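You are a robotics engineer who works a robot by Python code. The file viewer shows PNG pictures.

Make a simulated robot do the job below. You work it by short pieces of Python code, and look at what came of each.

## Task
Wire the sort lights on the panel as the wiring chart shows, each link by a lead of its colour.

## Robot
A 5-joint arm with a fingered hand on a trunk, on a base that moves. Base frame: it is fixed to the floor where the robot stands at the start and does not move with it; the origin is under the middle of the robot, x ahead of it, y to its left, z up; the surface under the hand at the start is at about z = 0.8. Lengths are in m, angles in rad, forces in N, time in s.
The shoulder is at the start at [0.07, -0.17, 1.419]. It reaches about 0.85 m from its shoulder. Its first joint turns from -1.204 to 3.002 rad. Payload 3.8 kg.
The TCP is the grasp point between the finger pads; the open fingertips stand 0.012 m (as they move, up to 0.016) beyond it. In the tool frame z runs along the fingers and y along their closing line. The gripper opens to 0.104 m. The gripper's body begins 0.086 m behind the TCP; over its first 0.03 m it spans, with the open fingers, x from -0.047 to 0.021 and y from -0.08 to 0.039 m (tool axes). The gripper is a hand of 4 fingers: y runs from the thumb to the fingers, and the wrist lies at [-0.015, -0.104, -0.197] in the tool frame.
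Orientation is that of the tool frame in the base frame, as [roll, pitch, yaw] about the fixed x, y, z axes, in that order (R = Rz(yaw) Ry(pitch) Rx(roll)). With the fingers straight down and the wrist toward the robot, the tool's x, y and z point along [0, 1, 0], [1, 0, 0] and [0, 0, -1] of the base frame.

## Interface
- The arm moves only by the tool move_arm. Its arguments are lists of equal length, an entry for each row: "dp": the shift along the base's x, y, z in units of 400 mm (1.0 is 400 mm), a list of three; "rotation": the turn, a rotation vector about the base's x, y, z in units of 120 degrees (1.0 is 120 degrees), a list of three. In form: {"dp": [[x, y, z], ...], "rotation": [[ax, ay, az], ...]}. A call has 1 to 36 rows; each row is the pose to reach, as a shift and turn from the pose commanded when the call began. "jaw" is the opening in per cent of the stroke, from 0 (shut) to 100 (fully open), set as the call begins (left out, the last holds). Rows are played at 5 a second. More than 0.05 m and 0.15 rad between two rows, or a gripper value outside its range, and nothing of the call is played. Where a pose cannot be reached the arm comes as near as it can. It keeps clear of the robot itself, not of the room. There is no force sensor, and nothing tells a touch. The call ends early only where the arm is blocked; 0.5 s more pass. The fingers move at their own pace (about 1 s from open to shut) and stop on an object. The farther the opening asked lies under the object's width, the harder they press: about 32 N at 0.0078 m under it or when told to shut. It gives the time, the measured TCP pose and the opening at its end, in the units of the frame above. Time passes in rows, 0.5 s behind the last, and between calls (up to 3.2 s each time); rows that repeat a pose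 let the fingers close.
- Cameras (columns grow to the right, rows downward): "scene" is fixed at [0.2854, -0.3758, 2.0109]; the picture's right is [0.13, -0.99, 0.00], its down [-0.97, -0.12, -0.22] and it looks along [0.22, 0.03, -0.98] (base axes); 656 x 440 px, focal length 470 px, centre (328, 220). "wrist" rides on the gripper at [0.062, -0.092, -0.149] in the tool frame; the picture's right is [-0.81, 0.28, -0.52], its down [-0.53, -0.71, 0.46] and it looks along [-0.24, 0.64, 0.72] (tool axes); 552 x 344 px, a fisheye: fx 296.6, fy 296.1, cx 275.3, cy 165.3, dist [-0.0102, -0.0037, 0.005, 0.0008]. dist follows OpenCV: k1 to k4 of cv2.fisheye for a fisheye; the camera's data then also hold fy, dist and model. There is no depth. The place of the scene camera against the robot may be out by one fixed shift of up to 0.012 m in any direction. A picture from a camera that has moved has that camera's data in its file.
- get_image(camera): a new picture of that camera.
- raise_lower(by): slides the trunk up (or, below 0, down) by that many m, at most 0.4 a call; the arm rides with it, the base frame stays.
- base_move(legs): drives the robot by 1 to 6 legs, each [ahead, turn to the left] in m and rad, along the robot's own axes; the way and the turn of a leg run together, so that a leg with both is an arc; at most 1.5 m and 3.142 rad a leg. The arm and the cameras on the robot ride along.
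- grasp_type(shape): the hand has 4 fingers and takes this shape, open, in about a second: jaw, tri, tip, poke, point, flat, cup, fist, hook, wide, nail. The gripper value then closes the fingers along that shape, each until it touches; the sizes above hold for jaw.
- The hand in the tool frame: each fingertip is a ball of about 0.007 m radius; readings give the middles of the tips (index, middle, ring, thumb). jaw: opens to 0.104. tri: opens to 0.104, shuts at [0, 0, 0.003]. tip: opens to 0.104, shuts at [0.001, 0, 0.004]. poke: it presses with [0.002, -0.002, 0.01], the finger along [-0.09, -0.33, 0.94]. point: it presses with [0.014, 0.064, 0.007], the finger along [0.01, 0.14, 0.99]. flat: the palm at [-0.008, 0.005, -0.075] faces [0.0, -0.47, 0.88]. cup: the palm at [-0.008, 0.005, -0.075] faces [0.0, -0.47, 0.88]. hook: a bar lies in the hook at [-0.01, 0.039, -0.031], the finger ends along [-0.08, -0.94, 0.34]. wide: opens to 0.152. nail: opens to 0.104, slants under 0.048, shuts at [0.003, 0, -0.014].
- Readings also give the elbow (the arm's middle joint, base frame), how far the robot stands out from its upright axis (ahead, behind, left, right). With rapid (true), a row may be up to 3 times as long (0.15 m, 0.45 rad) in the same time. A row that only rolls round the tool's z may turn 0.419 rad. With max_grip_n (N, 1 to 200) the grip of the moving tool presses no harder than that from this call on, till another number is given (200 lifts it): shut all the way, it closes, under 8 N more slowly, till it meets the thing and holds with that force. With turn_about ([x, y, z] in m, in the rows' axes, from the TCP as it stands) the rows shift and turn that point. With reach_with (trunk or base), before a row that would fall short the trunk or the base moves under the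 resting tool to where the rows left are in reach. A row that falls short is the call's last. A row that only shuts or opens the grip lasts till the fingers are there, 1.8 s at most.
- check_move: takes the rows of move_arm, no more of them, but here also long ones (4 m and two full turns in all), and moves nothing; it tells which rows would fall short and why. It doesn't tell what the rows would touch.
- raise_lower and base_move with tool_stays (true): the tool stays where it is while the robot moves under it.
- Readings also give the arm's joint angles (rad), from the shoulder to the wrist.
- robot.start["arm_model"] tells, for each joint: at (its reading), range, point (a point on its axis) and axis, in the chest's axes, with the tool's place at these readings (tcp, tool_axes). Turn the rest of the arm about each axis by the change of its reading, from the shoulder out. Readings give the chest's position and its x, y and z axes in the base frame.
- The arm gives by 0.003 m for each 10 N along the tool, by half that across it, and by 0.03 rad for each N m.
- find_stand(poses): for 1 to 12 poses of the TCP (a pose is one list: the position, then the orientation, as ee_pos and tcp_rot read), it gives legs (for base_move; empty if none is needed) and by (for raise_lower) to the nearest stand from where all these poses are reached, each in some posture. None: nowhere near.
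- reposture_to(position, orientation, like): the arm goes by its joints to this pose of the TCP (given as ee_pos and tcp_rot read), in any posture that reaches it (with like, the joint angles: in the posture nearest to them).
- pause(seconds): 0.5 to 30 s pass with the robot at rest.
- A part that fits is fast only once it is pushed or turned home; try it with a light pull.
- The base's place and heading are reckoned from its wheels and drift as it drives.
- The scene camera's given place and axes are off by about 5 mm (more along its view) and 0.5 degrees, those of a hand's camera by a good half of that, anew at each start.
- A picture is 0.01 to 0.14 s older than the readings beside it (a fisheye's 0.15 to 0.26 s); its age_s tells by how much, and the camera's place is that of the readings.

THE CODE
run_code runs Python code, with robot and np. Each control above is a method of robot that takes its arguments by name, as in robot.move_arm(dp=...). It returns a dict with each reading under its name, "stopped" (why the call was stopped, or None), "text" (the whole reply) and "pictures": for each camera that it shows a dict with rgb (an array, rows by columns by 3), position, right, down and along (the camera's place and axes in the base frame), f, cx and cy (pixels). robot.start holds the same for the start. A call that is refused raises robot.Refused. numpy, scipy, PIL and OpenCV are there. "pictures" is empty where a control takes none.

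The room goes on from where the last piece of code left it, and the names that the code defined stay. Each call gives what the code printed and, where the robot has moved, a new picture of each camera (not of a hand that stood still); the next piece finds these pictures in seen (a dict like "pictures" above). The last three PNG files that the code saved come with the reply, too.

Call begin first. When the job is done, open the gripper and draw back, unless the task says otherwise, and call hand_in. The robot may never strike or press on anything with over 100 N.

Request:
begin()

```text
The code runs in /workdir/runs/start0.
time_s: 0.0
ee_pos: [0.4087, -0.642, 1.0644]
tcp_rot: [3.141, 0.0, 1.572]
grip_width: 0.1037
shape: jaw
fingertips: [[0.0063, 0.0585, 0.003], [-0.0105, 0.0595, 0.0038], [-0.0286, 0.0587, 0.0003], [-0.0004, -0.0592, 0.0027]]
joint angles: [-0.925, 1.756, 0.0, 1.091, 0.0, 0.48, 1.756]
elbow: [0.1415, -0.5032, 1.433]
trunk travel left (down, up): [-0.872, 0.068]
robot x, y, heading: [-0.0027, 0.0025, 0.004]
stands out: [0.484, 0.272, 0.309, 0.707]
chest position: [0.0, -0.0001, 1.4202]
chest axes: [[1.0, 0.0, 0.0], [0.0, 1.0, 0.0003], [0.0, -0.0003, 1.0]]
at 0 s; pictures: scene, wrist
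```

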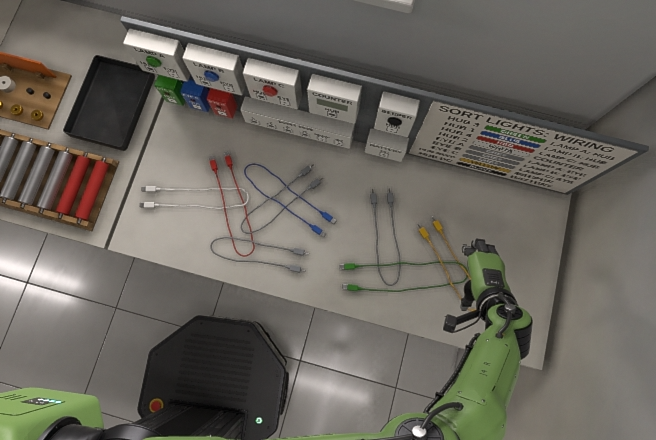

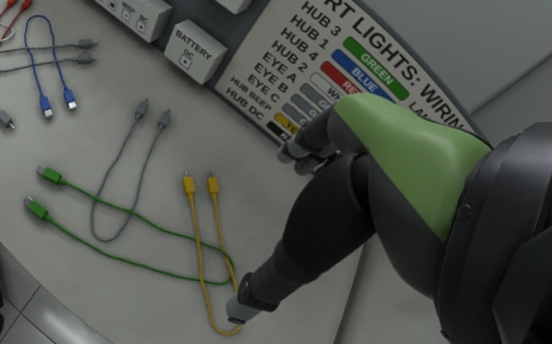

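```python
from PIL import Image
import json
s=robot.start
for k,v in s.items():
    if k!='pictures': print(k, v)
for c,p in s['pictures'].items():
    print(c,{k:v for k,v in p.items() if k!='rgb'})
im=Image.fromarray(s['pictures']['scene']['rgb'])
im.crop((400,80,656,210)).resize((1536,780),Image.LANCZOS).save('a.png')
im.crop((110,10,430,180)).resize((1600,850),Image.LANCZOS).save('b.png')
im.crop((120,130,480,320)).resize((1600,844),Image.LANCZOS).save('c.png')
```

```text
stopped None
text time_s: 0.0
ee_pos: [0.4087, -0.642, 1.0644]
tcp_rot: [3.141, 0.0, 1.572]
grip_width: 0.1037
shape: jaw
fingertips: [[0.0063, 0.0585, 0.003], [-0.0105, 0.0595, 0.0038], [-0.0286, 0.0587, 0.0003], [-0.0004, -0.0592, 0.0027]]
joint angles: [-0.925, 1.756, 0.0, 1.091, 0.0, 0.48, 1.756]
elbow: [0.1415, -0.5032, 1.433]
trunk travel left (down, up): [-0.872, 0.068]
robot x, y, heading: [-0.0027, 0.0025, 0.004]
stands out: [0.484, 0.272, 0.309, 0.707]
chest position: [0.0, -0.0001, 1.4202]
chest axes: [[1.0, 0.0, 0.0], [0.0, 1.0, 0.0003], [0.0, -0.0003, 1.0]]
time_s 0.0
ee_pos [0.4087, -0.642, 1.0644]
tcp_rot [3.141, 0.0, 1.572]
grip_width 0.1037
shape jaw
fingertips [[0.0063, 0.0585, 0.003], [-0.0105, 0.0595, 0.0038], [-0.0286, 0.0587, 0.0003], [-0.0004, -0.0592, 0.0027]]
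joint angles [-0.925, 1.756, 0.0, 1.091, 0.0, 0.48, 1.756]
elbow [0.1415, -0.5032, 1.433]
trunk travel left (down, up) [-0.872, 0.068]
robot x, y, heading [-0.0027, 0.0025, 0.004]
stands out [0.484, 0.272, 0.309, 0.707]
chest position [0.0, -0.0001, 1.4202]
chest axes [[1.0, 0.0, 0.0], [0.0, 1.0, 0.0003], [0.0, -0.0003, 1.0]]
arm_model {'at': [-0.92502, 1.7558, 0.0, 1.09135, 0.0, 0.47962, 1.7558], 'range': [[-1.15192, 2.96706], [-0.40143, 2.56563], [0.0, 0.0], [0.03491, 2.51327], [0.0, 0.0], [-2.00713, 2.00713], [-3.00197, 3.00197]], 'point': [[0.07, -0.1, 0.0001], [0.07, -0.1691, 0.0001], [0.0849, -0.2692, 0.0114], [0.1377, -0.5028, 0.0141], [0.1879, -0.5698, -0.0316], [0.3039, -0.6573, -0.1583], [0.337, -0.6573, -0.2023]], 'axis': [[0.0, -1.0, 0.0003], [-0.6018, 0.0003, 0.7986], [0.0, 0.0, 0.0], [0.785, 0.1842, 0.5915], [0.0, 0.0, 0.0], [0.785, 0.1842, 0.5915], [0.6018, -0.0002, -0.7986]], 'slides': [False, False, False, False, False, False, False], 'tcp': [0.4083, -0.6424, -0.3556], 'tool_axes': [[-0.0001, 1.0, -0.0003], [1.0, 0.0001, 0.0], [0.0, -0.0003, -1.0]]}
scene {'position': array([ 0.2854, -0.3758,  2.0109]), 'right': array([ 0.1279, -0.9918,  0.    ]), 'down': array([-0.9674, -0.1248, -0.2205]), 'along': array([ 0.2187,  0.0282, -0.9754]), 'f': 470.3, 'cx': 328.0, 'cy': 220.0, 'age_s': 0.04}
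wrist {'position': array([ 0.3164, -0.584 ,  1.2113]), 'right': array([ 0.276 , -0.8105,  0.5166]), 'down': array([-0.7129, -0.5331, -0.4555]), 'along': array([ 0.6446, -0.2425, -0.725 ]), 'f': 296.6, 'cx': 275.3, 'cy': 165.3, 'fy': 296.1, 'dist': array([-0.0102, -0.0037,  0.005 ,  0.0008]), 'model': 'fisheye', 'age_s': 0.226}
at 0 s; pictures: a.png, b.png, c.png
```

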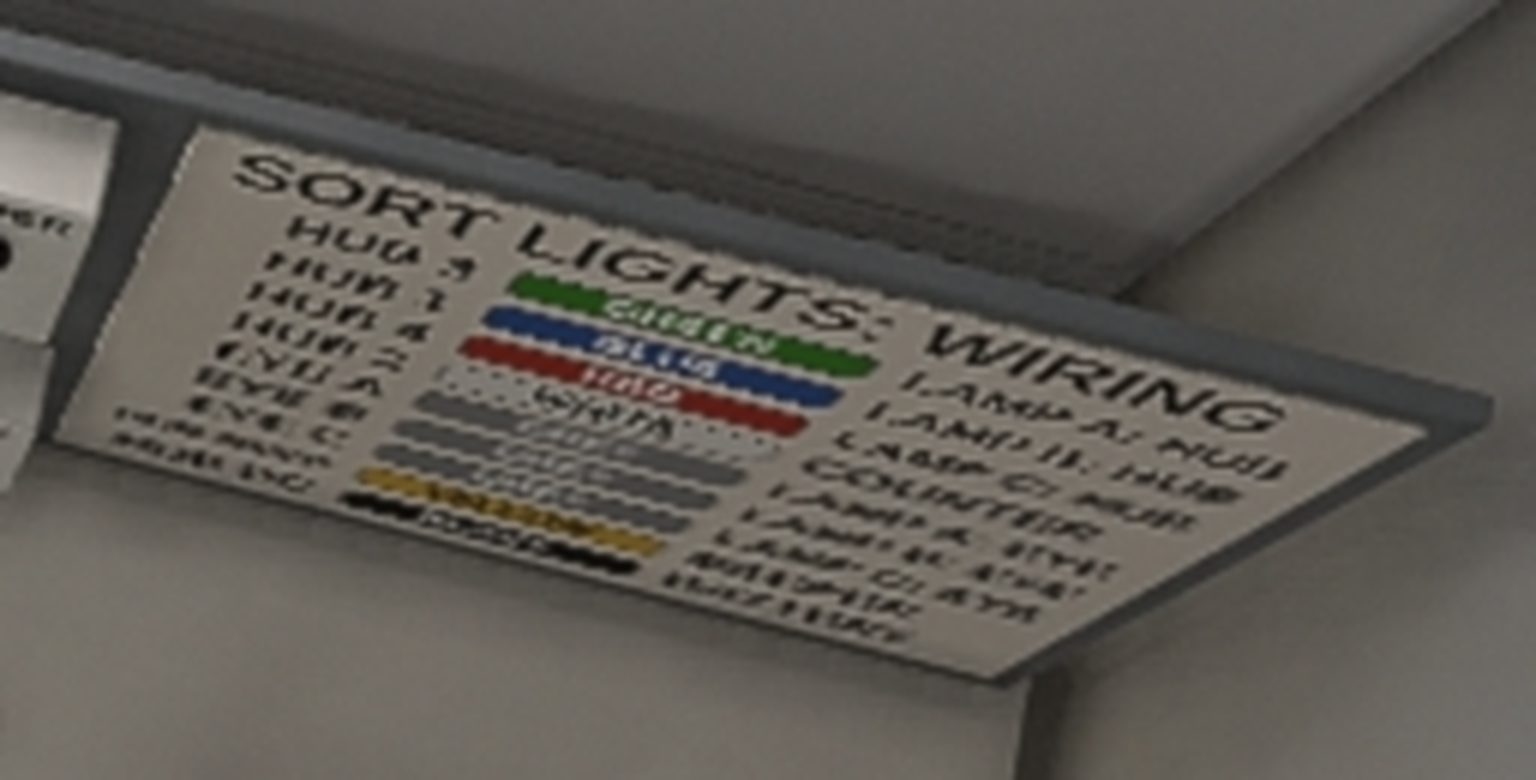

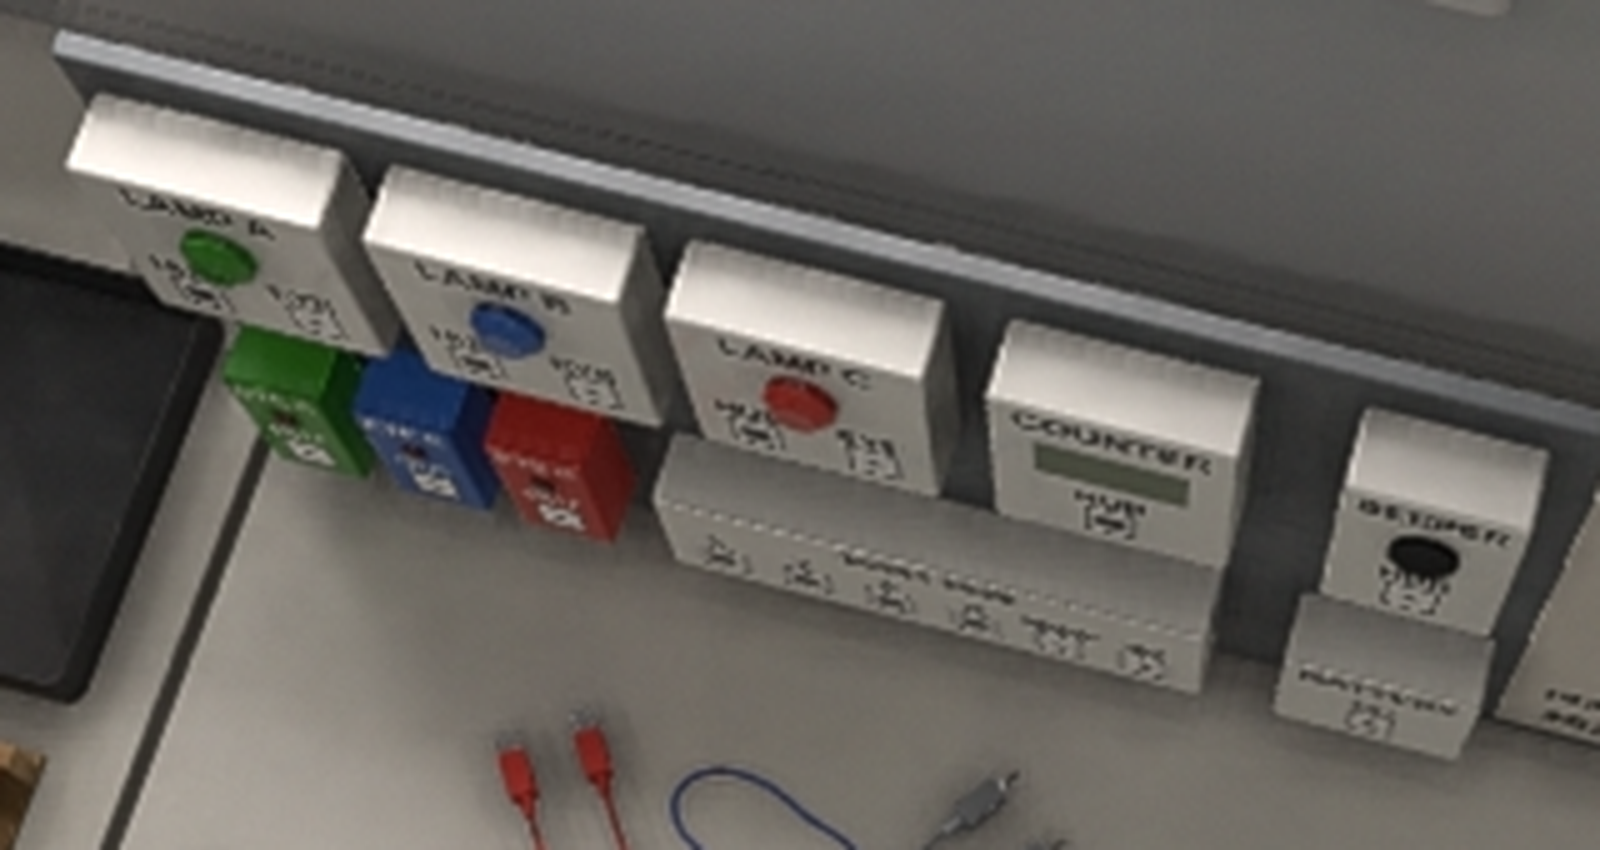

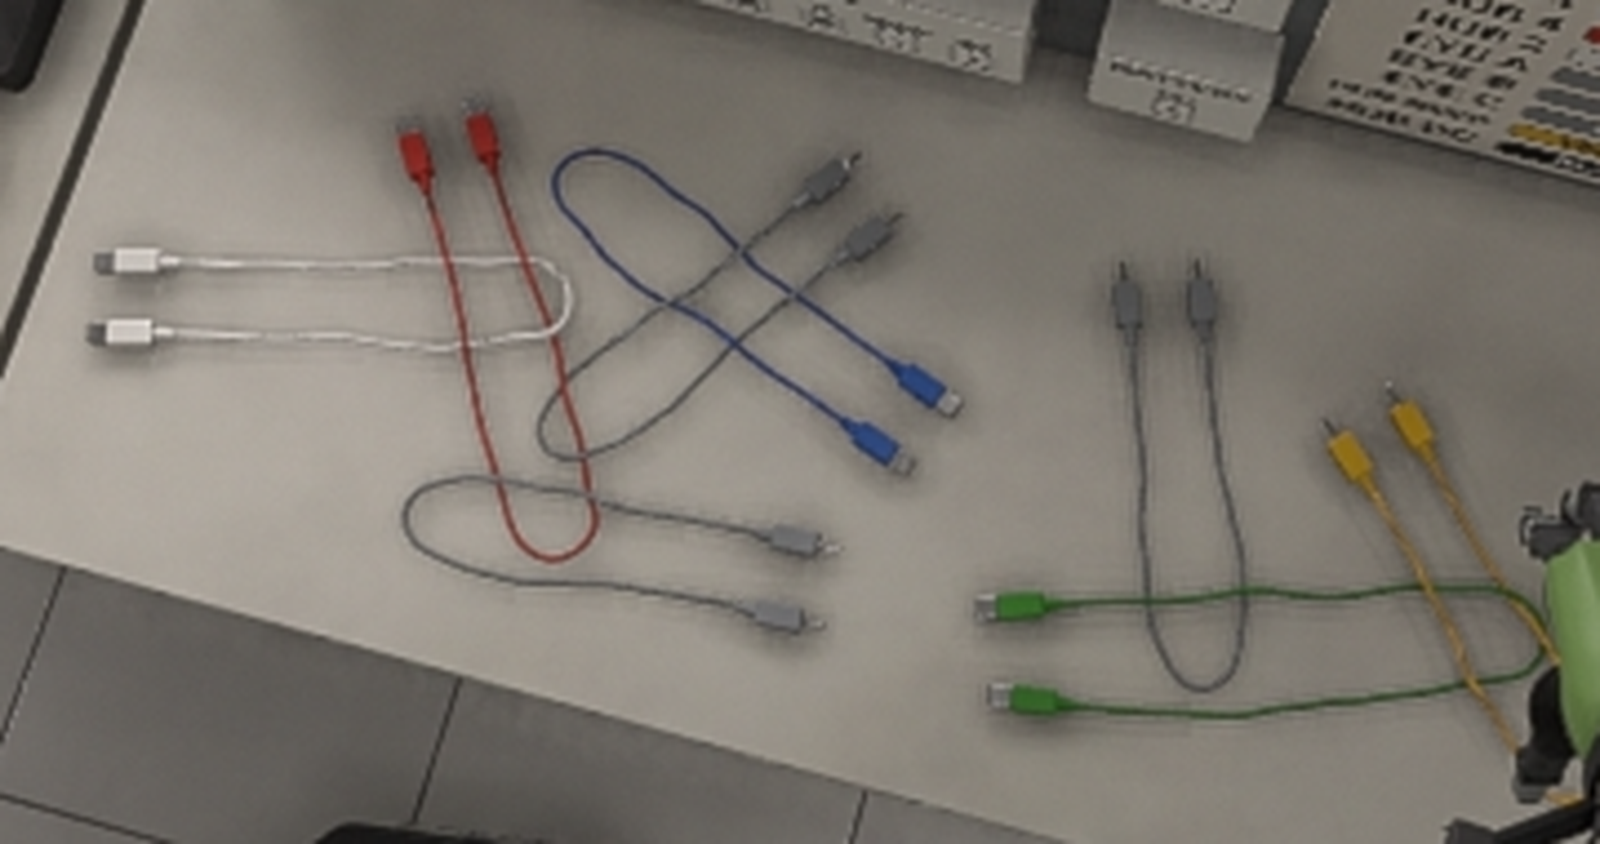

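```python
import time, cv2
from scipy.spatial.transform import Rotation as Rot
from scipy.optimize import least_squares
np.set_printoptions(precision=4,suppress=True,linewidth=150)
A=np.array
def camR(p):
    M=np.stack([p['right'],p['down'],p['along']],1)
    u,_,vt=np.linalg.svd(M); return u@vt
def ray_c(p,uv):
    uv=np.atleast_2d(A(uv,float))
    if p.get('model')=='fisheye':
        x=(uv[:,0]-p['cx'])/p['f']; y=(uv[:,1]-p['cy'])/p['fy']
        td=np.hypot(x,y); th=td.copy(); k=p['dist']
        for _ in range(10):
            th=td/(1+k[0]*th**2+k[1]*th**4+k[2]*th**6+k[3]*th**8)
        s_=np.sin(th)/np.maximum(td,1e-9)
        d=np.stack([x*s_,y*s_,np.cos(th)],1)
    else:
        d=np.stack([(uv[:,0]-p['cx'])/p['f'],(uv[:,1]-p['cy'])/p['f'],np.ones(len(uv))],1)
        d/=np.linalg.norm(d,axis=1)[:,None]
    return d
def ray(p,uv): return ray_c(p,uv)@camR(p).T
def proj_c(p,c):
    if p.get('model')=='fisheye':
        r=np.hypot(c[:,0],c[:,1]); th=np.arctan2(r,c[:,2]); k=p['dist']
        td=th*(1+k[0]*th**2+k[1]*th**4+k[2]*th**6+k[3]*th**8)
        return np.stack([p['cx']+p['f']*td*c[:,0]/np.maximum(r,1e-12),p['cy']+p['fy']*td*c[:,1]/np.maximum(r,1e-12)],1)
    return np.stack([p['cx']+p['f']*c[:,0]/c[:,2],p['cy']+p['f']*c[:,1]/c[:,2]],1)
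def proj(p,X):
    X=np.atleast_2d(A(X,float)); return proj_c(p,(X-p['position'])@camR(p))
def onz(p,uv,z):
    d=ray(p,uv); t=(z-p['position'][2])/d[:,2]; return p['position']+d*t[:,None]
def onplane(p,uv,P0,n):
    d=ray(p,uv); t=((A(P0)-p['position'])@n)/(d@n); return p['position']+d*t[:,None]
S0=s['pictures']['scene']; W0=s['pictures']['wrist']
for n,uv in dict(edge1=(120,253),edge2=(543,369),cornerfar=(573,195),chartBL=(409,153),chartBR=(566,194),seam=(107,248),white=(150,189),red=(214,165),blue=(328,217),green=(349,267),yel=(424,233),g3=(374,198),g1=(305,171),g2=(299,252),hubBL=(245,122),hubBR=(349,148)).items():
    print(n,onz(S0,uv,0.8)[0])
AM=s['arm_model']
JI=[0,1,3,5,6]
q0=A(AM['at'])[JI]; JP=A(AM['point'])[JI]; JA=A(AM['axis'])[JI]; JA/=np.linalg.norm(JA,axis=1)[:,None]; JR=A(AM['range'])[JI]
T0p=A(AM['tcp']); T0R=A(AM['tool_axes']).T
def fk(q):
    R=np.eye(3); t=np.zeros(3); pts=[]
    for i in range(5):
        pts.append(R@JP[i]+t)
        Ri=Rot.from_rotvec(JA[i]*(q[i]-q0[i])).as_matrix()
        t=t+R@(JP[i]-Ri@JP[i]); R=R@Ri
    return R@T0p+t,R@T0R,A(pts)
print(fk(q0)); print(fk(np.zeros(5)))
print('roll axis in tool',T0R.T@JA[4],'wrist',T0R.T@(JP[3]-T0p))
```

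```text
edge1 [0.4006 0.184  0.8   ]
edge2 [ 0.2514 -0.9142  0.8   ]
cornerfar [ 0.7085 -0.9813  0.8   ]
chartBL [ 0.771  -0.5359  0.8   ]
chartBR [ 0.7089 -0.9627  0.8   ]
seam [0.4091 0.2205 0.8   ]
white [0.5803 0.1432 0.8   ]
red [ 0.669  -0.0147  0.8   ]
blue [ 0.565  -0.3398  0.8   ]
green [ 0.4405 -0.4105  0.8   ]
yel [ 0.5544 -0.595   0.8   ]
g3 [ 0.6323 -0.4548  0.8   ]
g1 [ 0.6836 -0.2618  0.8   ]
g2 [ 0.4627 -0.2769  0.8   ]
hubBL [ 0.8035 -0.0771  0.8   ]
hubBR [ 0.7644 -0.3719  0.8   ]
(array([ 0.4083, -0.6424, -0.3556]), array([[-0.0001,  1.    ,  0.    ],
       [ 1.    ,  0.0001, -0.0003],
       [-0.0003,  0.    , -1.    ]]), array([[ 0.07  , -0.1   ,  0.0001],
       [ 0.07  , -0.1691,  0.0001],
       [ 0.1377, -0.5028,  0.0141],
       [ 0.3039, -0.6573, -0.1583],
       [ 0.337 , -0.6573, -0.2023]]))
(array([ 0.0346, -0.1544, -0.8432]), array([[ 0.0001,  0.7986, -0.6019],
       [ 1.    , -0.0003, -0.0002],
       [-0.0004, -0.6019, -0.7986]]), array([[ 0.07  , -0.1   ,  0.0001],
       [ 0.07  , -0.1691,  0.0001],
       [ 0.0997, -0.1692, -0.3394],
       [ 0.0699, -0.1693, -0.6228],
       [ 0.07  , -0.1693, -0.6779]]))
roll axis in tool [-0.      0.6018  0.7986] wrist [-0.0149 -0.1044 -0.1973]
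at 0 s; pictures: none, as the robot has not moved
```

```python
ang=np.radians(-7.9)
N=A([np.cos(ang),np.sin(ang),0]); U=A([-np.sin(ang),np.cos(ang),0]); Z=A([0,0,1.])
P0=A([0.771,-0.5359,0.8])
def pc(X): X=np.atleast_2d(X); return np.stack([X@N,X@U,X[:,2]],1)
print('panel plane',pc(P0), 'edge',pc([0.4006,0.184,0.8]),pc([0.2514,-0.9142,0.8]))
for n,uv in dict(chartTL=(434,101),panelTL=(121,21),panelTR=(649,151),lampAtopbackL=(129,30),lampCtopbackR=(299,70),hubtopbackL=(245,97),hubtopbackR=(354,123),eyeAback=(158,75)).items():
    print(n,pc(onplane(S0,uv,P0,N))[0])
for d in (0.04,0.05):
  print(d)
  for n,uv in dict(lampAtopL=(124,42),lampCtopR=(294,86),hubtopL=(241,109),hubtopR=(353,137),hubBR=(350,148),LAh=(150,70),LAe=(173,74),LBh=(205,83),LBe=(228,89),LCh=(261,96),LCe=(284,103),CNT=(332,114),BEEP=(392,129),EA=(171,100),EB=(196,107),EC=(222,113),H1=(254,122),H2=(271,126),H3=(288,130),H4=(305,134),HB=(322,138),HDC=(339,143),BAT=(384,155)).items():
    print(n,pc(onplane(S0,uv,P0-d*N,N))[0])
```

```text
panel plane [[ 0.8373 -0.4248  0.8   ]] edge [[0.3715 0.2373 0.8   ]] [[ 0.3747 -0.871   0.8   ]]
chartTL [ 0.8373 -0.4262  1.1042]
panelTL [0.8373 0.2675 1.1148]
panelTR [ 0.8373 -0.8669  1.1165]
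lampAtopbackL [0.8373 0.2622 1.0853]
lampCtopbackR [ 0.8373 -0.1312  1.0943]
hubtopbackL [0.8373 0.0272 0.8917]
hubtopbackR [ 0.8373 -0.2643  0.9009]
eyeAback [0.8373 0.2662 0.8917]
0.04
lampAtopL [0.7973 0.2509 1.1029]
lampCtopR [ 0.7973 -0.1317  1.0961]
hubtopL [0.7973 0.0231 0.9039]
hubtopR [ 0.7973 -0.2717  0.9071]
hubBR [ 0.7973 -0.2676  0.8298]
LAh [0.7973 0.2326 0.9971]
LAe [0.7973 0.1714 1.0068]
LBh [0.7973 0.0934 1.0018]
LBe [0.7973 0.0368 1.0008]
LCh [ 0.7973 -0.0453  1.0078]
LCe [ 0.7973 -0.1005  1.0015]
CNT [ 0.7973 -0.2163  1.0074]
BEEP [ 0.7973 -0.3584  1.008 ]
EA [0.7973 0.2321 0.8452]
EB [0.7973 0.1622 0.8409]
EC [0.7973 0.0875 0.8454]
H1 [ 0.7973 -0.0013  0.8398]
H2 [ 0.7973 -0.0491  0.8422]
H3 [ 0.7973 -0.0966  0.8446]
H4 [ 0.7973 -0.1437  0.847 ]
HB [ 0.7973 -0.1904  0.8493]
HDC [ 0.7973 -0.2369  0.8449]
BAT [ 0.7973 -0.3595  0.8415]
0.05
lampAtopL [0.7873 0.2383 1.1225]
lampCtopR [ 0.7873 -0.136   1.1158]
hubtopL [0.7873 0.0154 0.9278]
hubtopR [ 0.7873 -0.2731  0.9309]
hubBR [ 0.7873 -0.269   0.8553]
LAh [0.7873 0.2204 1.019 ]
LAe [0.7873 0.1605 1.0285]
LBh [0.7873 0.0842 1.0236]
LBe [0.7873 0.0288 1.0226]
LCh [ 0.7873 -0.0515  1.0295]
LCe [ 0.7873 -0.1055  1.0233]
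CNT [ 0.7873 -0.2189  1.029 ]
BEEP [ 0.7873 -0.3579  1.0297]
EA [0.7873 0.2199 0.8703]
EB [0.7873 0.1515 0.8662]
EC [0.7873 0.0784 0.8706]
H1 [ 0.7873 -0.0085  0.8651]
H2 [ 0.7873 -0.0553  0.8674]
H3 [ 0.7873 -0.1017  0.8698]
H4 [ 0.7873 -0.1478  0.8721]
HB [ 0.7873 -0.1935  0.8744]
HDC [ 0.7873 -0.239   0.8701]
BAT [ 0.7873 -0.359   0.8668]
at 0 s; pictures: none, as the robot has not moved
```

```python
def save(p,name,box=None,k=2,gamma=1.0):
    a=p['rgb'] if isinstance(p,dict) else p
    if gamma!=1.0: a=(255*(a/255.)**gamma).astype(np.uint8)
    im=Image.fromarray(a)
    if box: im=im.crop(box)
    im.resize((int(im.width*k),int(im.height*k)),Image.BICUBIC).save(name)
def cam(c='wrist'):
    global last
    r=robot.get_image(camera=c)
    return r['pictures'][c]
ims=[]
for sh in ['tri','tip','nail']:
    r=robot.grasp_type(shape=sh); print(sh,'open',r['grip_width'],r['fingertips'])
    for j in (30,15,0):
        r=robot.move_arm(dp=[[0,0,0]]*3,rotation=[[0,0,0]]*3,jaw=j,max_grip_n=10); print(sh,j,r['grip_width'],r['fingertips'])
        if j in (30,0): ims.append(cam()['rgb'])
print(r['text']); print(robot.get_image(camera='wrist')['text'])
save(np.vstack([np.hstack(ims[0::2]),np.hstack(ims[1::2])]),'a.png',k=1,gamma=0.7)
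print(onz(S0,[(200,317),(250,322),(150,350),(287,368),(140,400),(280,420)],0.25))
```

```text
tri open 0.1021 [[0.0086, 0.0578, 0.003], [-0.0087, 0.0591, 0.0036], [-0.0252, -0.0083, -0.0499], [-0.0004, -0.0592, 0.0027]]
tri 30 0.0312 [[0.0082, 0.0229, 0.0038], [-0.0087, 0.0228, 0.0037], [-0.0253, -0.0074, -0.0552], [0.0, -0.0231, 0.0028]]
tri 15 0.0161 [[0.0094, 0.0139, 0.0041], [-0.009, 0.0146, 0.0042], [-0.0253, -0.0074, -0.0552], [-0.0006, -0.0146, 0.0034]]
tri 0 0.0 [[0.01, 0.0018, 0.0037], [-0.0083, 0.0022, 0.0029], [-0.0255, -0.0072, -0.0604], [0.0005, -0.004, 0.0021]]
tip open 0.0959 [[0.0018, 0.0541, 0.0042], [-0.0096, -0.0039, -0.0462], [-0.0251, -0.007, -0.0552], [0.0, -0.056, 0.0031]]
tip 30 0.033 [[-0.0002, 0.0236, 0.004], [-0.0088, -0.004, -0.0464], [-0.0236, -0.0068, -0.0548], [0.0009, -0.0219, 0.003]]
tip 15 0.0123 [[-0.0005, 0.014, 0.0033], [-0.0092, -0.0051, -0.048], [-0.0252, -0.0068, -0.0545], [-0.0009, -0.0145, 0.0034]]
tip 0 0.0003 [[0.0048, 0.0023, 0.0043], [-0.009, -0.0029, -0.0526], [-0.0246, -0.0069, -0.0607], [-0.0007, -0.0066, 0.003]]
nail open 0.0951 [[0.0003, 0.0565, 0.0036], [-0.0088, -0.0041, -0.0465], [-0.0254, -0.0076, -0.0551], [-0.0004, -0.0557, 0.004]]
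nail 30 0.0296 [[0.0022, 0.0197, -0.0143], [-0.0086, -0.0042, -0.0478], [-0.0253, -0.0072, -0.0562], [0.0025, -0.0228, -0.0158]]
nail 15 0.0146 [[0.0027, 0.0144, -0.0129], [-0.0087, -0.0041, -0.0472], [-0.0249, -0.007, -0.0545], [0.002, -0.0161, -0.0143]]
nail 0 0.0 [[0.0077, 0.0022, -0.0149], [-0.0089, -0.0044, -0.0506], [-0.025, -0.0072, -0.0591], [0.0026, -0.0062, -0.0154]]
time_s: 19.3
ee_pos: [0.4087, -0.642, 1.0644]
tcp_rot: [3.141, 0.0, 1.572]
grip_width: 0.0
shape: nail
fingertips: [[0.0077, 0.0022, -0.0149], [-0.0089, -0.0044, -0.0506], [-0.025, -0.0072, -0.0591], [0.0026, -0.0062, -0.0154]]
joint angles: [-0.925, 1.756, 0.0, 1.091, 0.0, 0.48, 1.756]
elbow: [0.1415, -0.5032, 1.433]
joints allow a turn about the tool's z of: [0.0, 0.0]
trunk travel left (down, up): [-0.872, 0.068]
robot x, y, heading: [-0.0027, 0.0025, 0.004]
stands out: [0.456, 0.272, 0.309, 0.707]
chest position: [0.0, -0.0001, 1.4202]
chest axes: [[1.0, 0.0, 0.0], [0.0, 1.0, 0.0003], [0.0, -0.0003, 1.0]]
taken
[[ 0.2584  0.0941  0.25  ]
 [ 0.2642 -0.0908  0.25  ]
 [ 0.1204  0.2513  0.25  ]
 [ 0.1221 -0.2487  0.25  ]
 [-0.0514  0.2505  0.25  ]
 [-0.0535 -0.25    0.25  ]]
at 19 s; pictures: scene, wrist, a.png
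```

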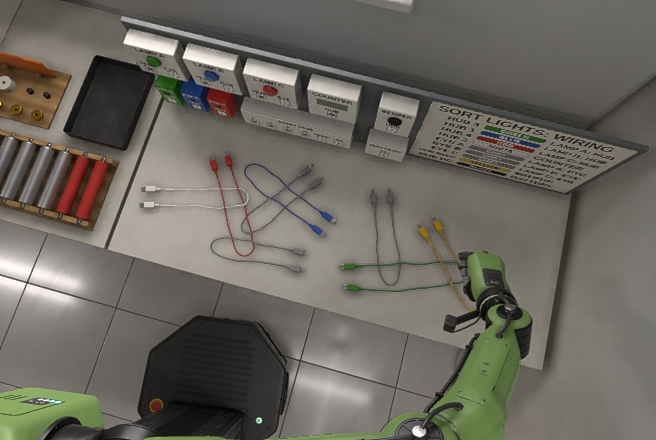

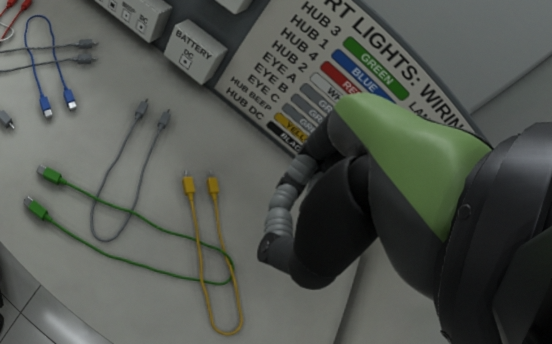

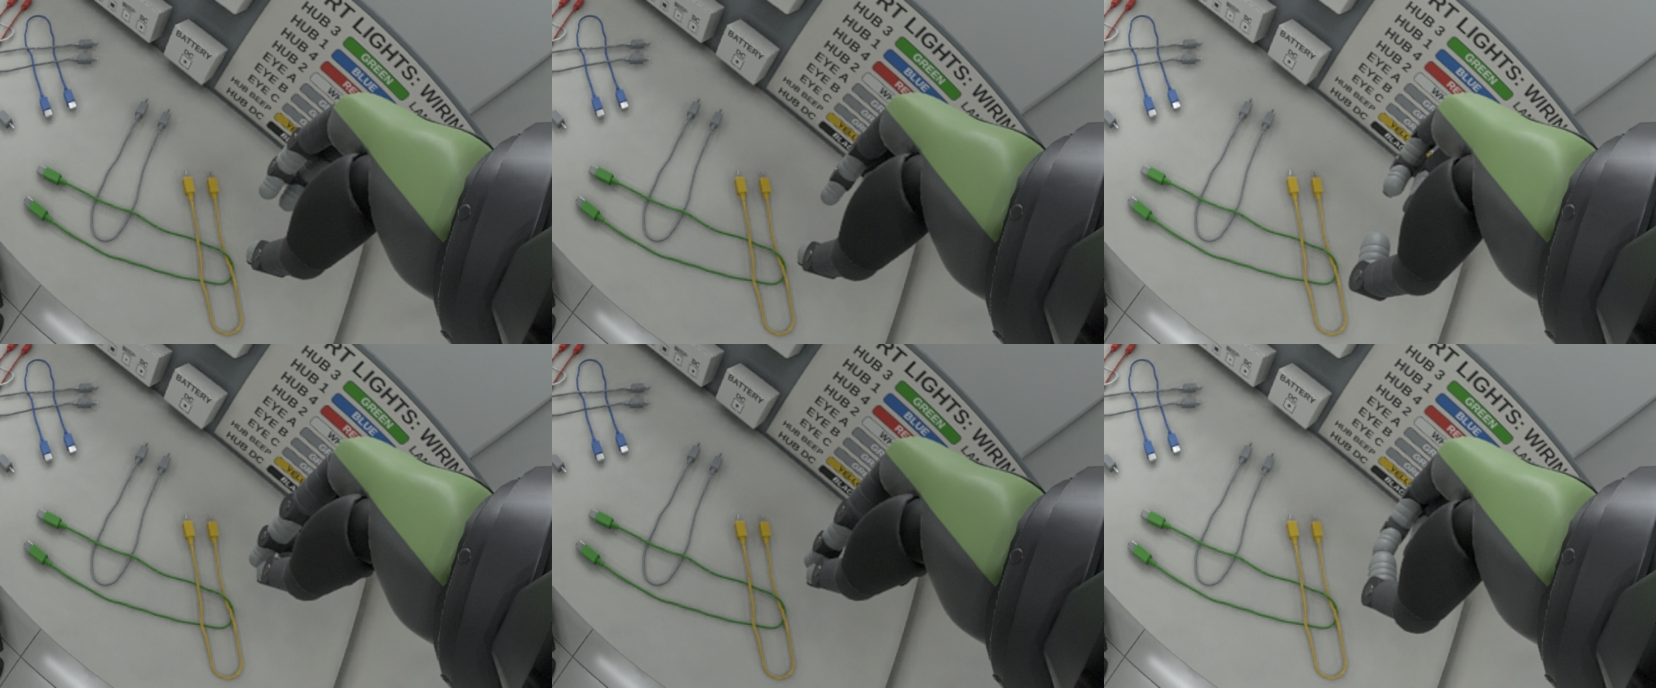

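```python
def rpy2R(r): return Rot.from_euler('xyz',r).as_matrix()
def R2rpy(R): return Rot.from_matrix(R).as_euler('xyz')
def Rz(a): return Rot.from_rotvec([0,0,a]).as_matrix()
def rv(R): return Rot.from_matrix(R).as_rotvec()
ST={}
def upd(r):
    ST['r']=r; ST['p']=A(r['ee_pos']); ST['R']=rpy2R(r['tcp_rot']); ST['q']=A(r['joint angles'])[JI]
    ST['cp']=A(r['chest position']); ST['cR']=A(r['chest axes']).T
    return r
upd(r)
CAMp=ST['R'].T@(seen['wrist']['position']-ST['p']); CAMR=ST['R'].T@camR(seen['wrist'])
print(CAMp,CAMR.T)
def fkw(q,cp=None,cR=None):
    cp=ST['cp'] if cp is None else cp; cR=ST['cR'] if cR is None else cR
    p,R,pts=fk(q); return cp+cR@p,cR@R,pts@cR.T+cp
def look_ik(cpos,tgt,qs=None,hfix=None,wq=0.002):
    cpos=A(cpos);tgt=A(tgt); qs=ST['q'] if qs is None else qs
    def f(x):
        cp=ST['cp'].copy(); cp[2]=x[5] if hfix is None else hfix
        p,R,_=fkw(x[:5],cp); c=p+R@CAMp; d=(R@CAMR).T@(tgt-c); d/=np.linalg.norm(d)
        want=A([-0.3,-0.1,0.95])
        return np.r_[c-cpos,(d-want)*0.3,wq*(x[:5]-qs),0.01*(x[5]-ST['cp'][2])]
    o=least_squares(f,np.r_[np.clip(qs,JR[:,0]+.06,JR[:,1]-.06),ST['cp'][2]],bounds=(np.r_[JR[:,0]+.05,0.9],np.r_[JR[:,1]-.05,1.48]))
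    return o.x,o.fun
def W(n,u,z): return n*N+u*U+z*Z
for cp_,tg in [((0.55,-0.6,1.1),(0.837,-0.62,0.96)),((0.55,-0.35,1.1),(0.79,-0.33,0.93)),((0.55,-0.1,1.1),(0.79,-0.1,0.93)),((0.52,0.1,1.1),(0.79,0.15,0.93))]:
    x,f=look_ik(W(*cp_),W(*tg),hfix=1.42)
    p,R,pts=fkw(x[:5]); print(x,f[:6],pc(p),pc(pts[2]))
save(seen['scene'],'a.png',box=(0,30,200,230),k=5,gamma=0.5)
```

```text
[ 0.0581 -0.0921 -0.1469] [[-0.8108  0.2752 -0.5166]
 [-0.5323 -0.7138  0.4551]
 [-0.2435  0.644   0.7253]]
[-1.1019  2.1188  1.1634 -0.3082  1.4909  1.4202] [-0.0371  0.0972  0.0956  0.0138 -0.0548 -0.0075] [[ 0.6253 -0.6328  1.1474]] [[ 0.302  -0.4215  1.4737]]
[-1.1019  2.4552  1.5815 -0.4985  1.7108  1.4202] [-0.0336  0.0411  0.0812  0.0001 -0.0335 -0.0059] [[ 0.6576 -0.3945  1.1074]] [[ 0.3675 -0.3371  1.5125]]
[-1.09    2.5156  1.9445 -0.6348  2.952   1.4202] [-0.0849 -0.0821  0.1111 -0.0482 -0.0469 -0.03  ] [[ 0.5625 -0.2545  1.0618]] [[ 0.3751 -0.3196  1.5212]]
[-0.9057  2.5156  2.2584 -0.629   2.952   1.4202] [-0.1412 -0.2273  0.1712 -0.0747 -0.0733 -0.0565] [[ 0.4862 -0.1751  1.1074]] [[ 0.3525 -0.3227  1.5667]]
at 19 s; pictures: a.png
```

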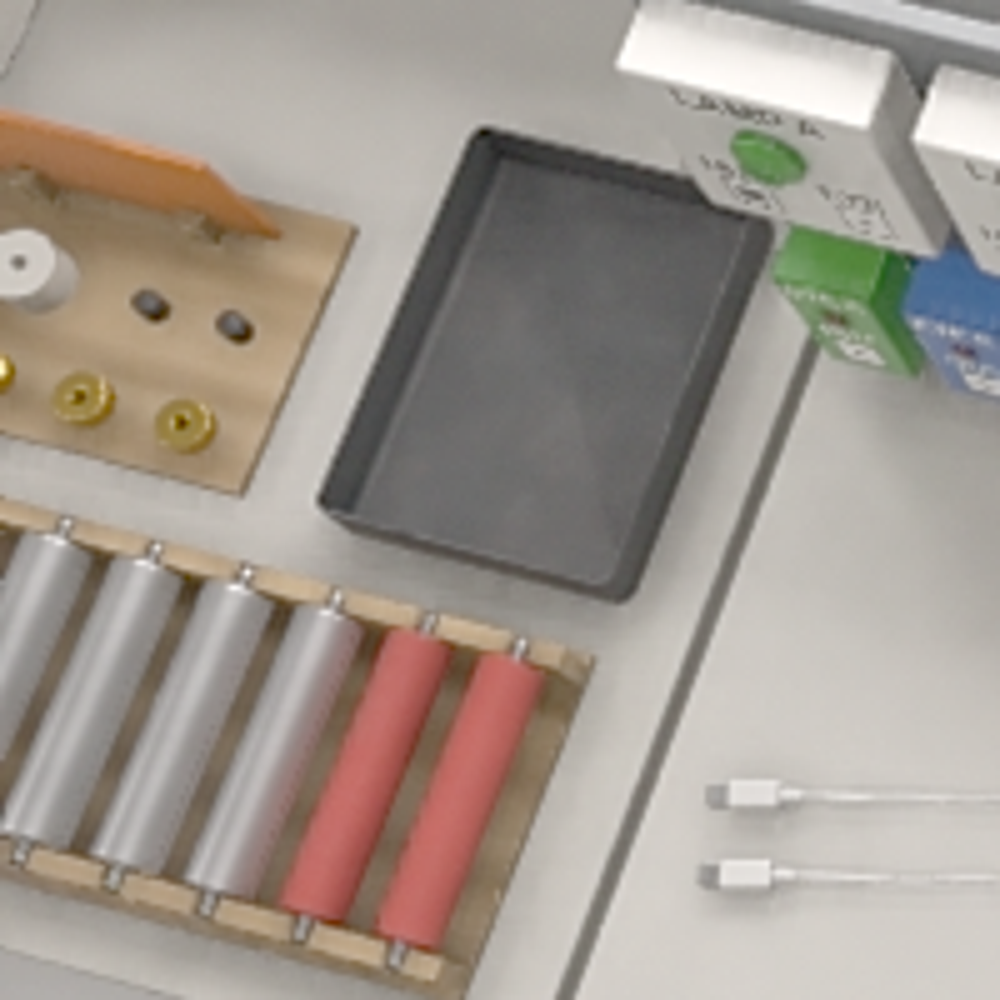

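```python
def axes_at(q):
    R=np.eye(3); out=[]
    for i in range(5):
        out.append(R@JA[i]); R=R@Rot.from_rotvec(JA[i]*(q[i]-q0[i])).as_matrix()
    return A(out)
print(axes_at(np.zeros(5)))
p_z,R_z,pts_z=fk(np.zeros(5))
SH=A([0.07,-0.1691,0.0001]); WT=T0R.T@(JP[3]-T0p); RT=T0R.T@JA[4]
E0=pts_z[2]-SH; F0=pts_z[3]-pts_z[2]; print(E0,F0,R_z@RT)
```

```text
[[ 0.     -1.      0.0003]
 [-1.      0.0001 -0.    ]
 [-0.0001 -1.      0.0004]
 [-0.0001 -1.      0.0004]
 [-0.0001 -0.0004 -1.    ]]
[ 0.0297 -0.0001 -0.3395] [-0.0297 -0.0001 -0.2834] [-0.0001 -0.0004 -1.    ]
at 19 s; pictures: none, as the robot has not moved
```

```python
LF=np.hypot(F0[0],F0[2])
def wrap(a): return (a+np.pi)%(2*np.pi)-np.pi
def angp(x,z): return np.arctan2(x,-z)
def ik_branch(Wc,r,xt,sn,s1):
    # Wc (k,3) wrist from shoulder in chest axes; r roll axis; xt tool x
    n=np.cross(Wc,r); n=sn*n/np.maximum(np.linalg.norm(n,axis=-1,keepdims=True),1e-9)
    q1=s1*np.arccos(np.clip(-n[...,1],-1,1)); q0_=np.arctan2(-n[...,0]*s1,n[...,2]*s1)
    ex=np.stack([np.cos(q0_),0*q0_,np.sin(q0_)],-1); ey=-n; ez=np.cross(ex,ey)
    wx=(Wc*ex).sum(-1)-E0[0]; wz=(Wc*ez).sum(-1)-E0[2]
    res=np.hypot(wx,wz)-LF
    q3=wrap(angp(wx,wz)-angp(F0[0],F0[2]))
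    q5=wrap(angp((r*ex).sum(-1),(r*ez).sum(-1))-q3)
    e2=np.cross(r,ey)
    q6=np.arctan2((xt*e2).sum(-1),(xt*ey).sum(-1))
    return np.stack([q0_,q1,q3,q5,q6],-1),res
HS=np.arange(0.95,1.4885,0.006)
def ik_all(p,R,base,hs=HS,margin=0.03):
    B=Rz(base[2]); Wb=B.T@(p+R@WT-A([base[0],base[1],0]))-SH; r=B.T@R@RT; xt=B.T@R[:,0]
    Wc=np.tile(Wb,(len(hs),1)); Wc[:,2]-=hs
    out=[]
    for sn in (1,-1):
        for s1 in (1,-1):
            q,res=ik_branch(Wc,r,xt,sn,s1)
            for i in np.where((res[:-1]*res[1:]<=0)&(np.abs(res[:-1]-res[1:])<0.15))[0]:
                a,b,ra,rb=hs[i],hs[i+1],res[i],res[i+1]
                for _ in range(3):
                    h=a-ra*(b-a)/(rb-ra+1e-15); qq,rr=ik_branch(Wb-A([0,0,h]),r,xt,sn,s1)
                    if rr*ra>0: a,ra=h,rr
                    else: b,rb=h,rr
                if abs(rr)<1e-3 and (qq>JR[:,0]+margin).all() and (qq<JR[:,1]-margin).all(): out.append((h,qq))
    return out
print(ik_all(ST['p'],ST['R'],(0,0,0)))
def Rgrasp(axis,t,side=1,roll=0):
    # plug axis (base) lies along side*x*cos t+z*sin t of the tool
    a=A(axis,float); a/=np.linalg.norm(a); up=Z-a*(a@Z); up/=np.linalg.norm(up)
    up=Rot.from_rotvec(a*roll).apply(up)
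    z=a*np.sin(t)-up*np.cos(t); x=side*(a*np.cos(t)+up*np.sin(t))
    return np.stack([x,np.cross(z,x),z],1)
def base_of(n,u,hd): b=W(n,u,0); return (b[0],b[1],hd+ang)
for side in (1,-1):
  for t in (25,40,55):
    for nb in (0.07,0.25):
      R=Rgrasp(N,np.radians(t),side); p=W(0.775,0,0.855); L=[]
      for hd in np.arange(-90,121,15):
        us=[]
        for ub in np.arange(-0.8,0.81,0.04):
            for h,q in ik_all(p,R,base_of(nb,ub,np.radians(hd))): us.append((round(ub,2),round(h,2),q))
        if us: L.append(f"hd{hd}: u{us[0][0]}..{us[-1][0]} h{us[0][1]}..{us[-1][1]}")
      print(side,t,nb,' | '.join(L))
```

```text
[(np.float64(1.4199351400032354), array([-0.9243,  1.7562,  1.0919,  0.4796,  1.7552])), (np.float64(0.9526345800504674), array([ 2.2177,  0.9181,  0.3732, -1.9449, -0.919 ]))]
1 25 0.07 hd15: u0.48..0.6 h1.01..1.16 | hd30: u0.28..0.48 h1.23..1.35 | hd45: u0.12..0.36 h1.26..1.43 | hd60: u-0.04..0.24 h1.27..1.47 | hd75: u-0.2..0.04 h1.25..1.48 | hd90: u-0.32..-0.2 h1.26..1.41 | hd105: u-0.4..-0.4 h1.17..1.17
1 25 0.25 hd-15: u0.64..0.72 h1.0..1.2 | hd0: u0.44..0.64 h1.15..1.38 | hd15: u0.32..0.6 h1.19..1.44 | hd30: u0.24..0.52 h1.27..1.47 | hd45: u0.16..0.4 h1.33..1.48 | hd60: u0.04..0.12 h1.36..1.43 | hd75: u-0.12..-0.12 h1.38..1.38 | hd105: u-0.48..-0.44 h1.3..1.38 | hd120: u-0.56..-0.56 h1.17..1.17
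1 40 0.07 hd15: u0.4..0.6 h0.97..1.24 | hd30: u0.24..0.52 h1.08..1.34 | hd45: u0.12..0.44 h1.17..1.38 | hd60: u0.0..0.4 h1.24..1.41 | hd75: u-0.16..-0.12 h1.23..1.3 | hd90: u-0.28..-0.28 h1.29..1.29 | hd105: u-0.4..-0.32 h1.22..1.34
1 40 0.25 hd-30: u0.68..0.72 h1.0..1.18 | hd-15: u0.56..0.64 h1.15..1.29 | hd0: u0.4..0.6 h1.05..1.32 | hd15: u0.32..0.64 h1.14..1.38 | hd30: u0.24..0.76 h1.19..1.17 | hd45: u0.28..0.32 h1.31..1.32 | hd60: u0.12..0.68 h1.3..1.17 | hd75: u0.0..0.6 h1.34..1.12 | hd90: u-0.16..0.2 h1.4..1.43 | hd105: u-0.32..0.2 h1.46..1.48
1 55 0.07 hd0: u0.56..0.64 h1.02..1.14 | hd15: u0.4..0.6 h1.02..1.21 | hd30: u0.24..0.6 h1.0..1.24 | hd45: u0.12..0.64 h1.08..1.15 | hd60: u0.12..0.64 h1.26..1.02 | hd75: u0.0..0.56 h1.31..1.1 | hd90: u-0.16..0.48 h1.33..1.11 | hd105: u-0.28..0.32 h1.35..1.31 | hd120: u-0.48..-0.48 h1.08..1.08
1 55 0.25 hd-30: u0.6..0.64 h1.05..1.25 | hd-15: u0.52..0.76 h1.07..0.96 | hd0: u0.4..0.8 h1.02..0.99 | hd15: u0.32..0.76 h1.07..1.17 | hd30: u0.28..0.8 h1.16..1.03 | hd45: u0.72..0.72 h1.14..1.14 | hd60: u0.16..0.64 h1.23..1.04 | hd75: u0.52..0.52 h0.99..0.99 | hd90: u0.0..0.4 h1.33..0.97 | hd105: u-0.24..0.28 h1.39..1.04 | hd120: u-0.48..0.12 h1.31..1.43
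-1 25 0.07 hd30: u0.08..0.36 h1.02..1.06 | hd45: u-0.16..0.36 h0.98..1.16 | hd60: u-0.32..0.32 h1.04..1.2 | hd75: u-0.52..0.28 h0.99..1.15 | hd90: u-0.52..0.16 h1.12..1.26 | hd105: u-0.56..0.04 h1.14..1.22 | hd120: u-0.56..-0.12 h1.17..1.23
-1 25 0.25 hd0: u0.36..0.44 h0.99..0.98 | hd15: u0.12..0.52 h1.07..1.14 | hd30: u-0.4..0.52 h1.35..1.2 | hd45: u-0.48..0.48 h1.36..1.25 | hd60: u-0.28..0.44 h1.13..1.25 | hd75: u-0.68..0.32 h1.03..1.38 | hd90: u-0.72..-0.32 h0.95..1.36 | hd105: u-0.52..-0.44 h1.28..1.34 | hd120: u-0.56..-0.52 h1.32..1.38
-1 40 0.07 hd30: u0.04..0.44 h0.98..1.0 | hd45: u-0.16..0.4 h1.0..1.17 | hd60: u-0.32..0.36 h1.07..1.19 | hd75: u-0.6..0.28 h0.97..1.22 | hd90: u-0.48..0.16 h1.18..1.23 | hd105: u-0.52..-0.36 h1.21..1.43 | hd120: u-0.56..-0.12 h1.22..1.18
-1 40 0.25 hd0: u0.32..0.48 h1.03..1.02 | hd15: u0.12..0.56 h1.07..1.12 | hd30: u-0.32..0.56 h1.37..1.14 | hd45: u-0.32..0.48 h1.33..1.28 | hd60: u-0.4..0.28 h1.04..1.47 | hd75: u-0.52..-0.28 h1.1..1.26 | hd90: u-0.64..-0.4 h1.17..1.28 | hd105: u-0.76..-0.48 h1.05..1.29 | hd120: u-0.64..-0.56 h1.39..1.33
-1 55 0.07 hd30: u-0.36..0.48 h1.23..0.96 | hd45: u-0.16..0.4 h0.96..1.22 | hd60: u-0.44..0.2 h1.19..1.4 | hd75: u-0.56..-0.32 h1.06..1.25 | hd90: u-0.64..-0.44 h1.07..1.24 | hd105: u-0.68..-0.52 h1.08..1.23
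-1 55 0.25 hd0: u0.28..0.52 h1.0..1.01 | hd15: u0.12..0.6 h1.05..1.05 | hd30: u-0.28..0.56 h1.32..1.16 | hd45: u-0.2..0.48 h1.25..1.27 | hd60: u-0.28..-0.2 h1.08..1.12 | hd75: u-0.4..-0.32 h1.05..1.15 | hd90: u-0.56..-0.4 h0.97..1.15 | hd105: u-0.68..-0.48 h1.06..1.22 | hd120: u-0.76..-0.56 h1.14..1.26
at 19 s; pictures: none, as the robot has not moved
```

```python
def rows(poses,p0=None,R0=None):
    p0=CMD['p'] if p0 is None else p0; R0=CMD['R'] if R0 is None else R0
    return [((p-p0)/0.4).tolist() for p,R in poses],[(rv(R@R0.T)/np.radians(120)).tolist() for p,R in poses]
CMD={'p':ST['p'].copy(),'R':ST['R'].copy()}
def resync(): CMD['p']=ST['p'].copy(); CMD['R']=ST['R'].copy()
def play(poses,**kw):
    for i in range(0,len(poses),36):
        ch=poses[i:i+36]; dp,ro=rows(ch)
        r=upd(robot.move_arm(dp=dp,rotation=ro,**kw))
        CMD['p'],CMD['R']=ch[-1][0].copy(),ch[-1][1].copy()
        e=ST['p']-CMD['p']; er=rv(ST['R']@CMD['R'].T)
        if r['stopped'] or np.linalg.norm(e)>0.004 or np.linalg.norm(er)>0.03:
            print('STOP?',r['stopped'],'err',e,er); print(r['text']); resync(); return False
    return True
def jpath(qt,dmax=0.035,amax=0.11,qs=None):
    qs=ST['q'] if qs is None else qs
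    for n in range(1,400):
        P=[fkw(qs+(qt-qs)*k/n)[:2] for k in range(n+1)]
        if all(np.linalg.norm(a[0]-b[0])<dmax and np.linalg.norm(rv(a[1]@b[1].T))<amax for a,b in zip(P,P[1:])): return P[1:]
HP=A([[0,0.06,0.01],[0,-0.06,0.01],[0,0,0.01],[0.024,0.04,-0.1],[-0.047,0.04,-0.1],[-0.047,-0.08,-0.1],[0.024,-0.08,-0.1],[0.085,-0.092,-0.149],[0.062,-0.11,-0.17]])
def clear(q,cp=None,cR=None):
    p,R,pts=fkw(q,cp,cR); X=np.vstack([p+HP@R.T,pts[3],(pts[3]+pts[2])/2,pts[2]]); rad=np.r_[np.zeros(len(HP)),0.05,0.05,0.06]
    c=pc(X)
    dt=np.hypot(np.maximum(0.372-c[:,0],0),np.maximum(c[:,2]-0.8,0))-rad
    dp_=np.hypot(np.maximum(0.785-c[:,0],0),np.maximum(c[:,2]-1.125,0))-rad
    return dt.min(),dp_.min()
def goq(qt,minc=0.03,**kw):
    qt=A(qt,float); cl=A([clear(ST['q']+(qt-ST['q'])*k) for k in np.linspace(0,1,25)]).min(0)
    if cl.min()<minc: print('too near',cl); return False
    return play(jpath(qt),**kw)
upd(robot.grasp_type(shape='tip'))
print(goq([-1.08,2.05,1.2,-0.25,1.6],jaw=30)); print(ST['r']['text'])
V=[]
def snap(name=None,k=2,gamma=0.75,box=None):
    r=robot.get_image(camera='wrist'); p=dict(r['pictures']['wrist']); p['tp']=ST['p'].copy(); p['tR']=ST['R'].copy(); p['q']=ST['q'].copy(); V.append(p)
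    if name: save(p,name,k=k,gamma=gamma,box=box)
    return p
snap('a.png')
```

```text
True
time_s: 22.4
ee_pos: [0.5026, -0.7063, 1.1155]
tcp_rot: [-3.134, 0.741, 1.616]
grip_width: 0.0311
shape: tip
fingertips: [[0.0001, 0.021, 0.0033], [-0.0085, -0.004, -0.0469], [-0.0247, -0.0066, -0.0554], [-0.0003, -0.0222, 0.0028]]
joint angles: [-1.079, 2.047, 0.0, 1.199, 0.0, -0.248, 1.599]
elbow: [0.2185, -0.4703, 1.4673]
joints allow a turn about the tool's z of: [0.175, -0.175]
trunk travel left (down, up): [-0.872, 0.068]
robot x, y, heading: [-0.0027, 0.0025, 0.004]
stands out: [0.548, 0.272, 0.309, 0.722]
chest position: [-0.0004, -0.0004, 1.4202]
chest axes: [[1.0, 0.0, 0.0003], [0.0, 1.0, 0.0006], [-0.0003, -0.0006, 1.0]]
at 22 s; pictures: scene, wrist, a.png
```

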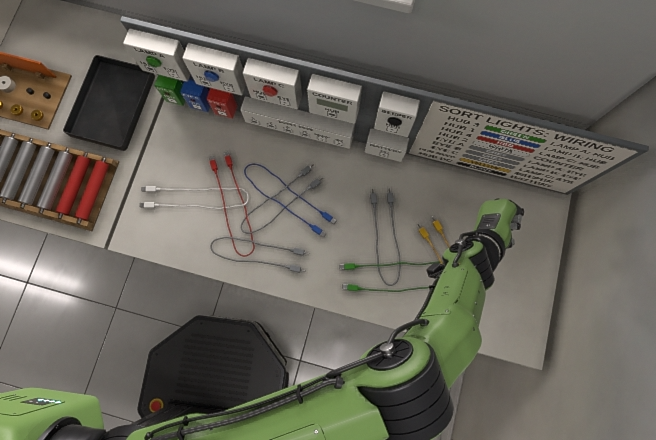

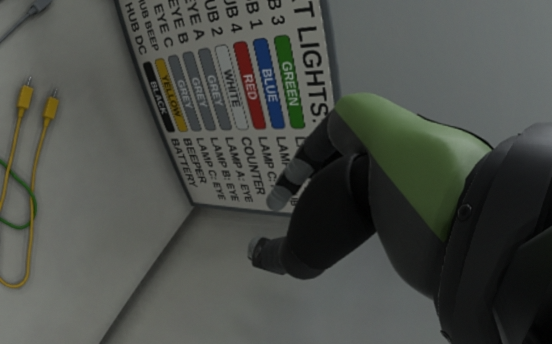

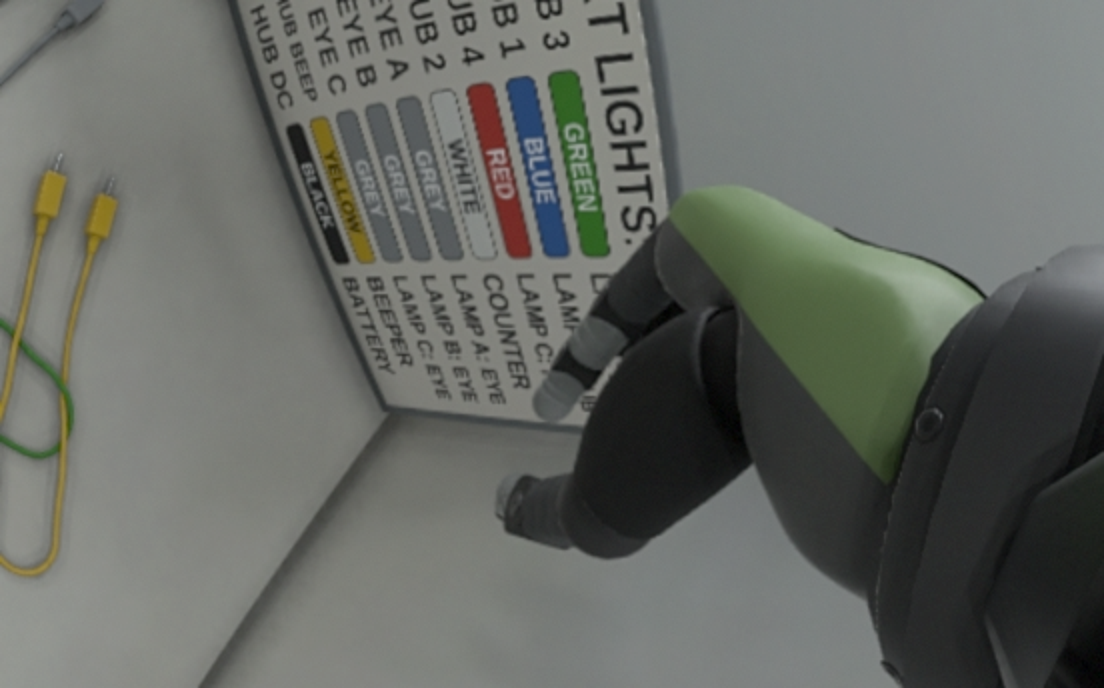

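```python
for qt in ([-1.08,2.1,1.3,0.9,1.6],[-1.08,2.1,1.4,1.5,1.6]):
    p,R,_=fkw(A(qt)); print(pc(p),pc((R@CAMR)[:,2]),clear(A(qt)))
print(goq([-1.08,2.1,1.3,0.8,1.6])); snap('a.png')
print(goq([-1.08,2.2,1.3,1.5,1.6])); snap('b.png')
print(pc(ST['p']))
```

```text
[[ 0.4535 -0.3885  1.0689]] [[ 0.2738  0.3969 -0.8761]] (np.float64(0.24793113293474578), np.float64(0.2362600937950621))
[[ 0.3391 -0.3153  1.1526]] [[-0.2246  0.7718 -0.5949]] (np.float64(0.349087796757515), np.float64(0.29171205711311154))
True
True
[[ 0.3791 -0.3282  1.1561]]
at 28 s; pictures: scene, wrist, a.png, b.png
```

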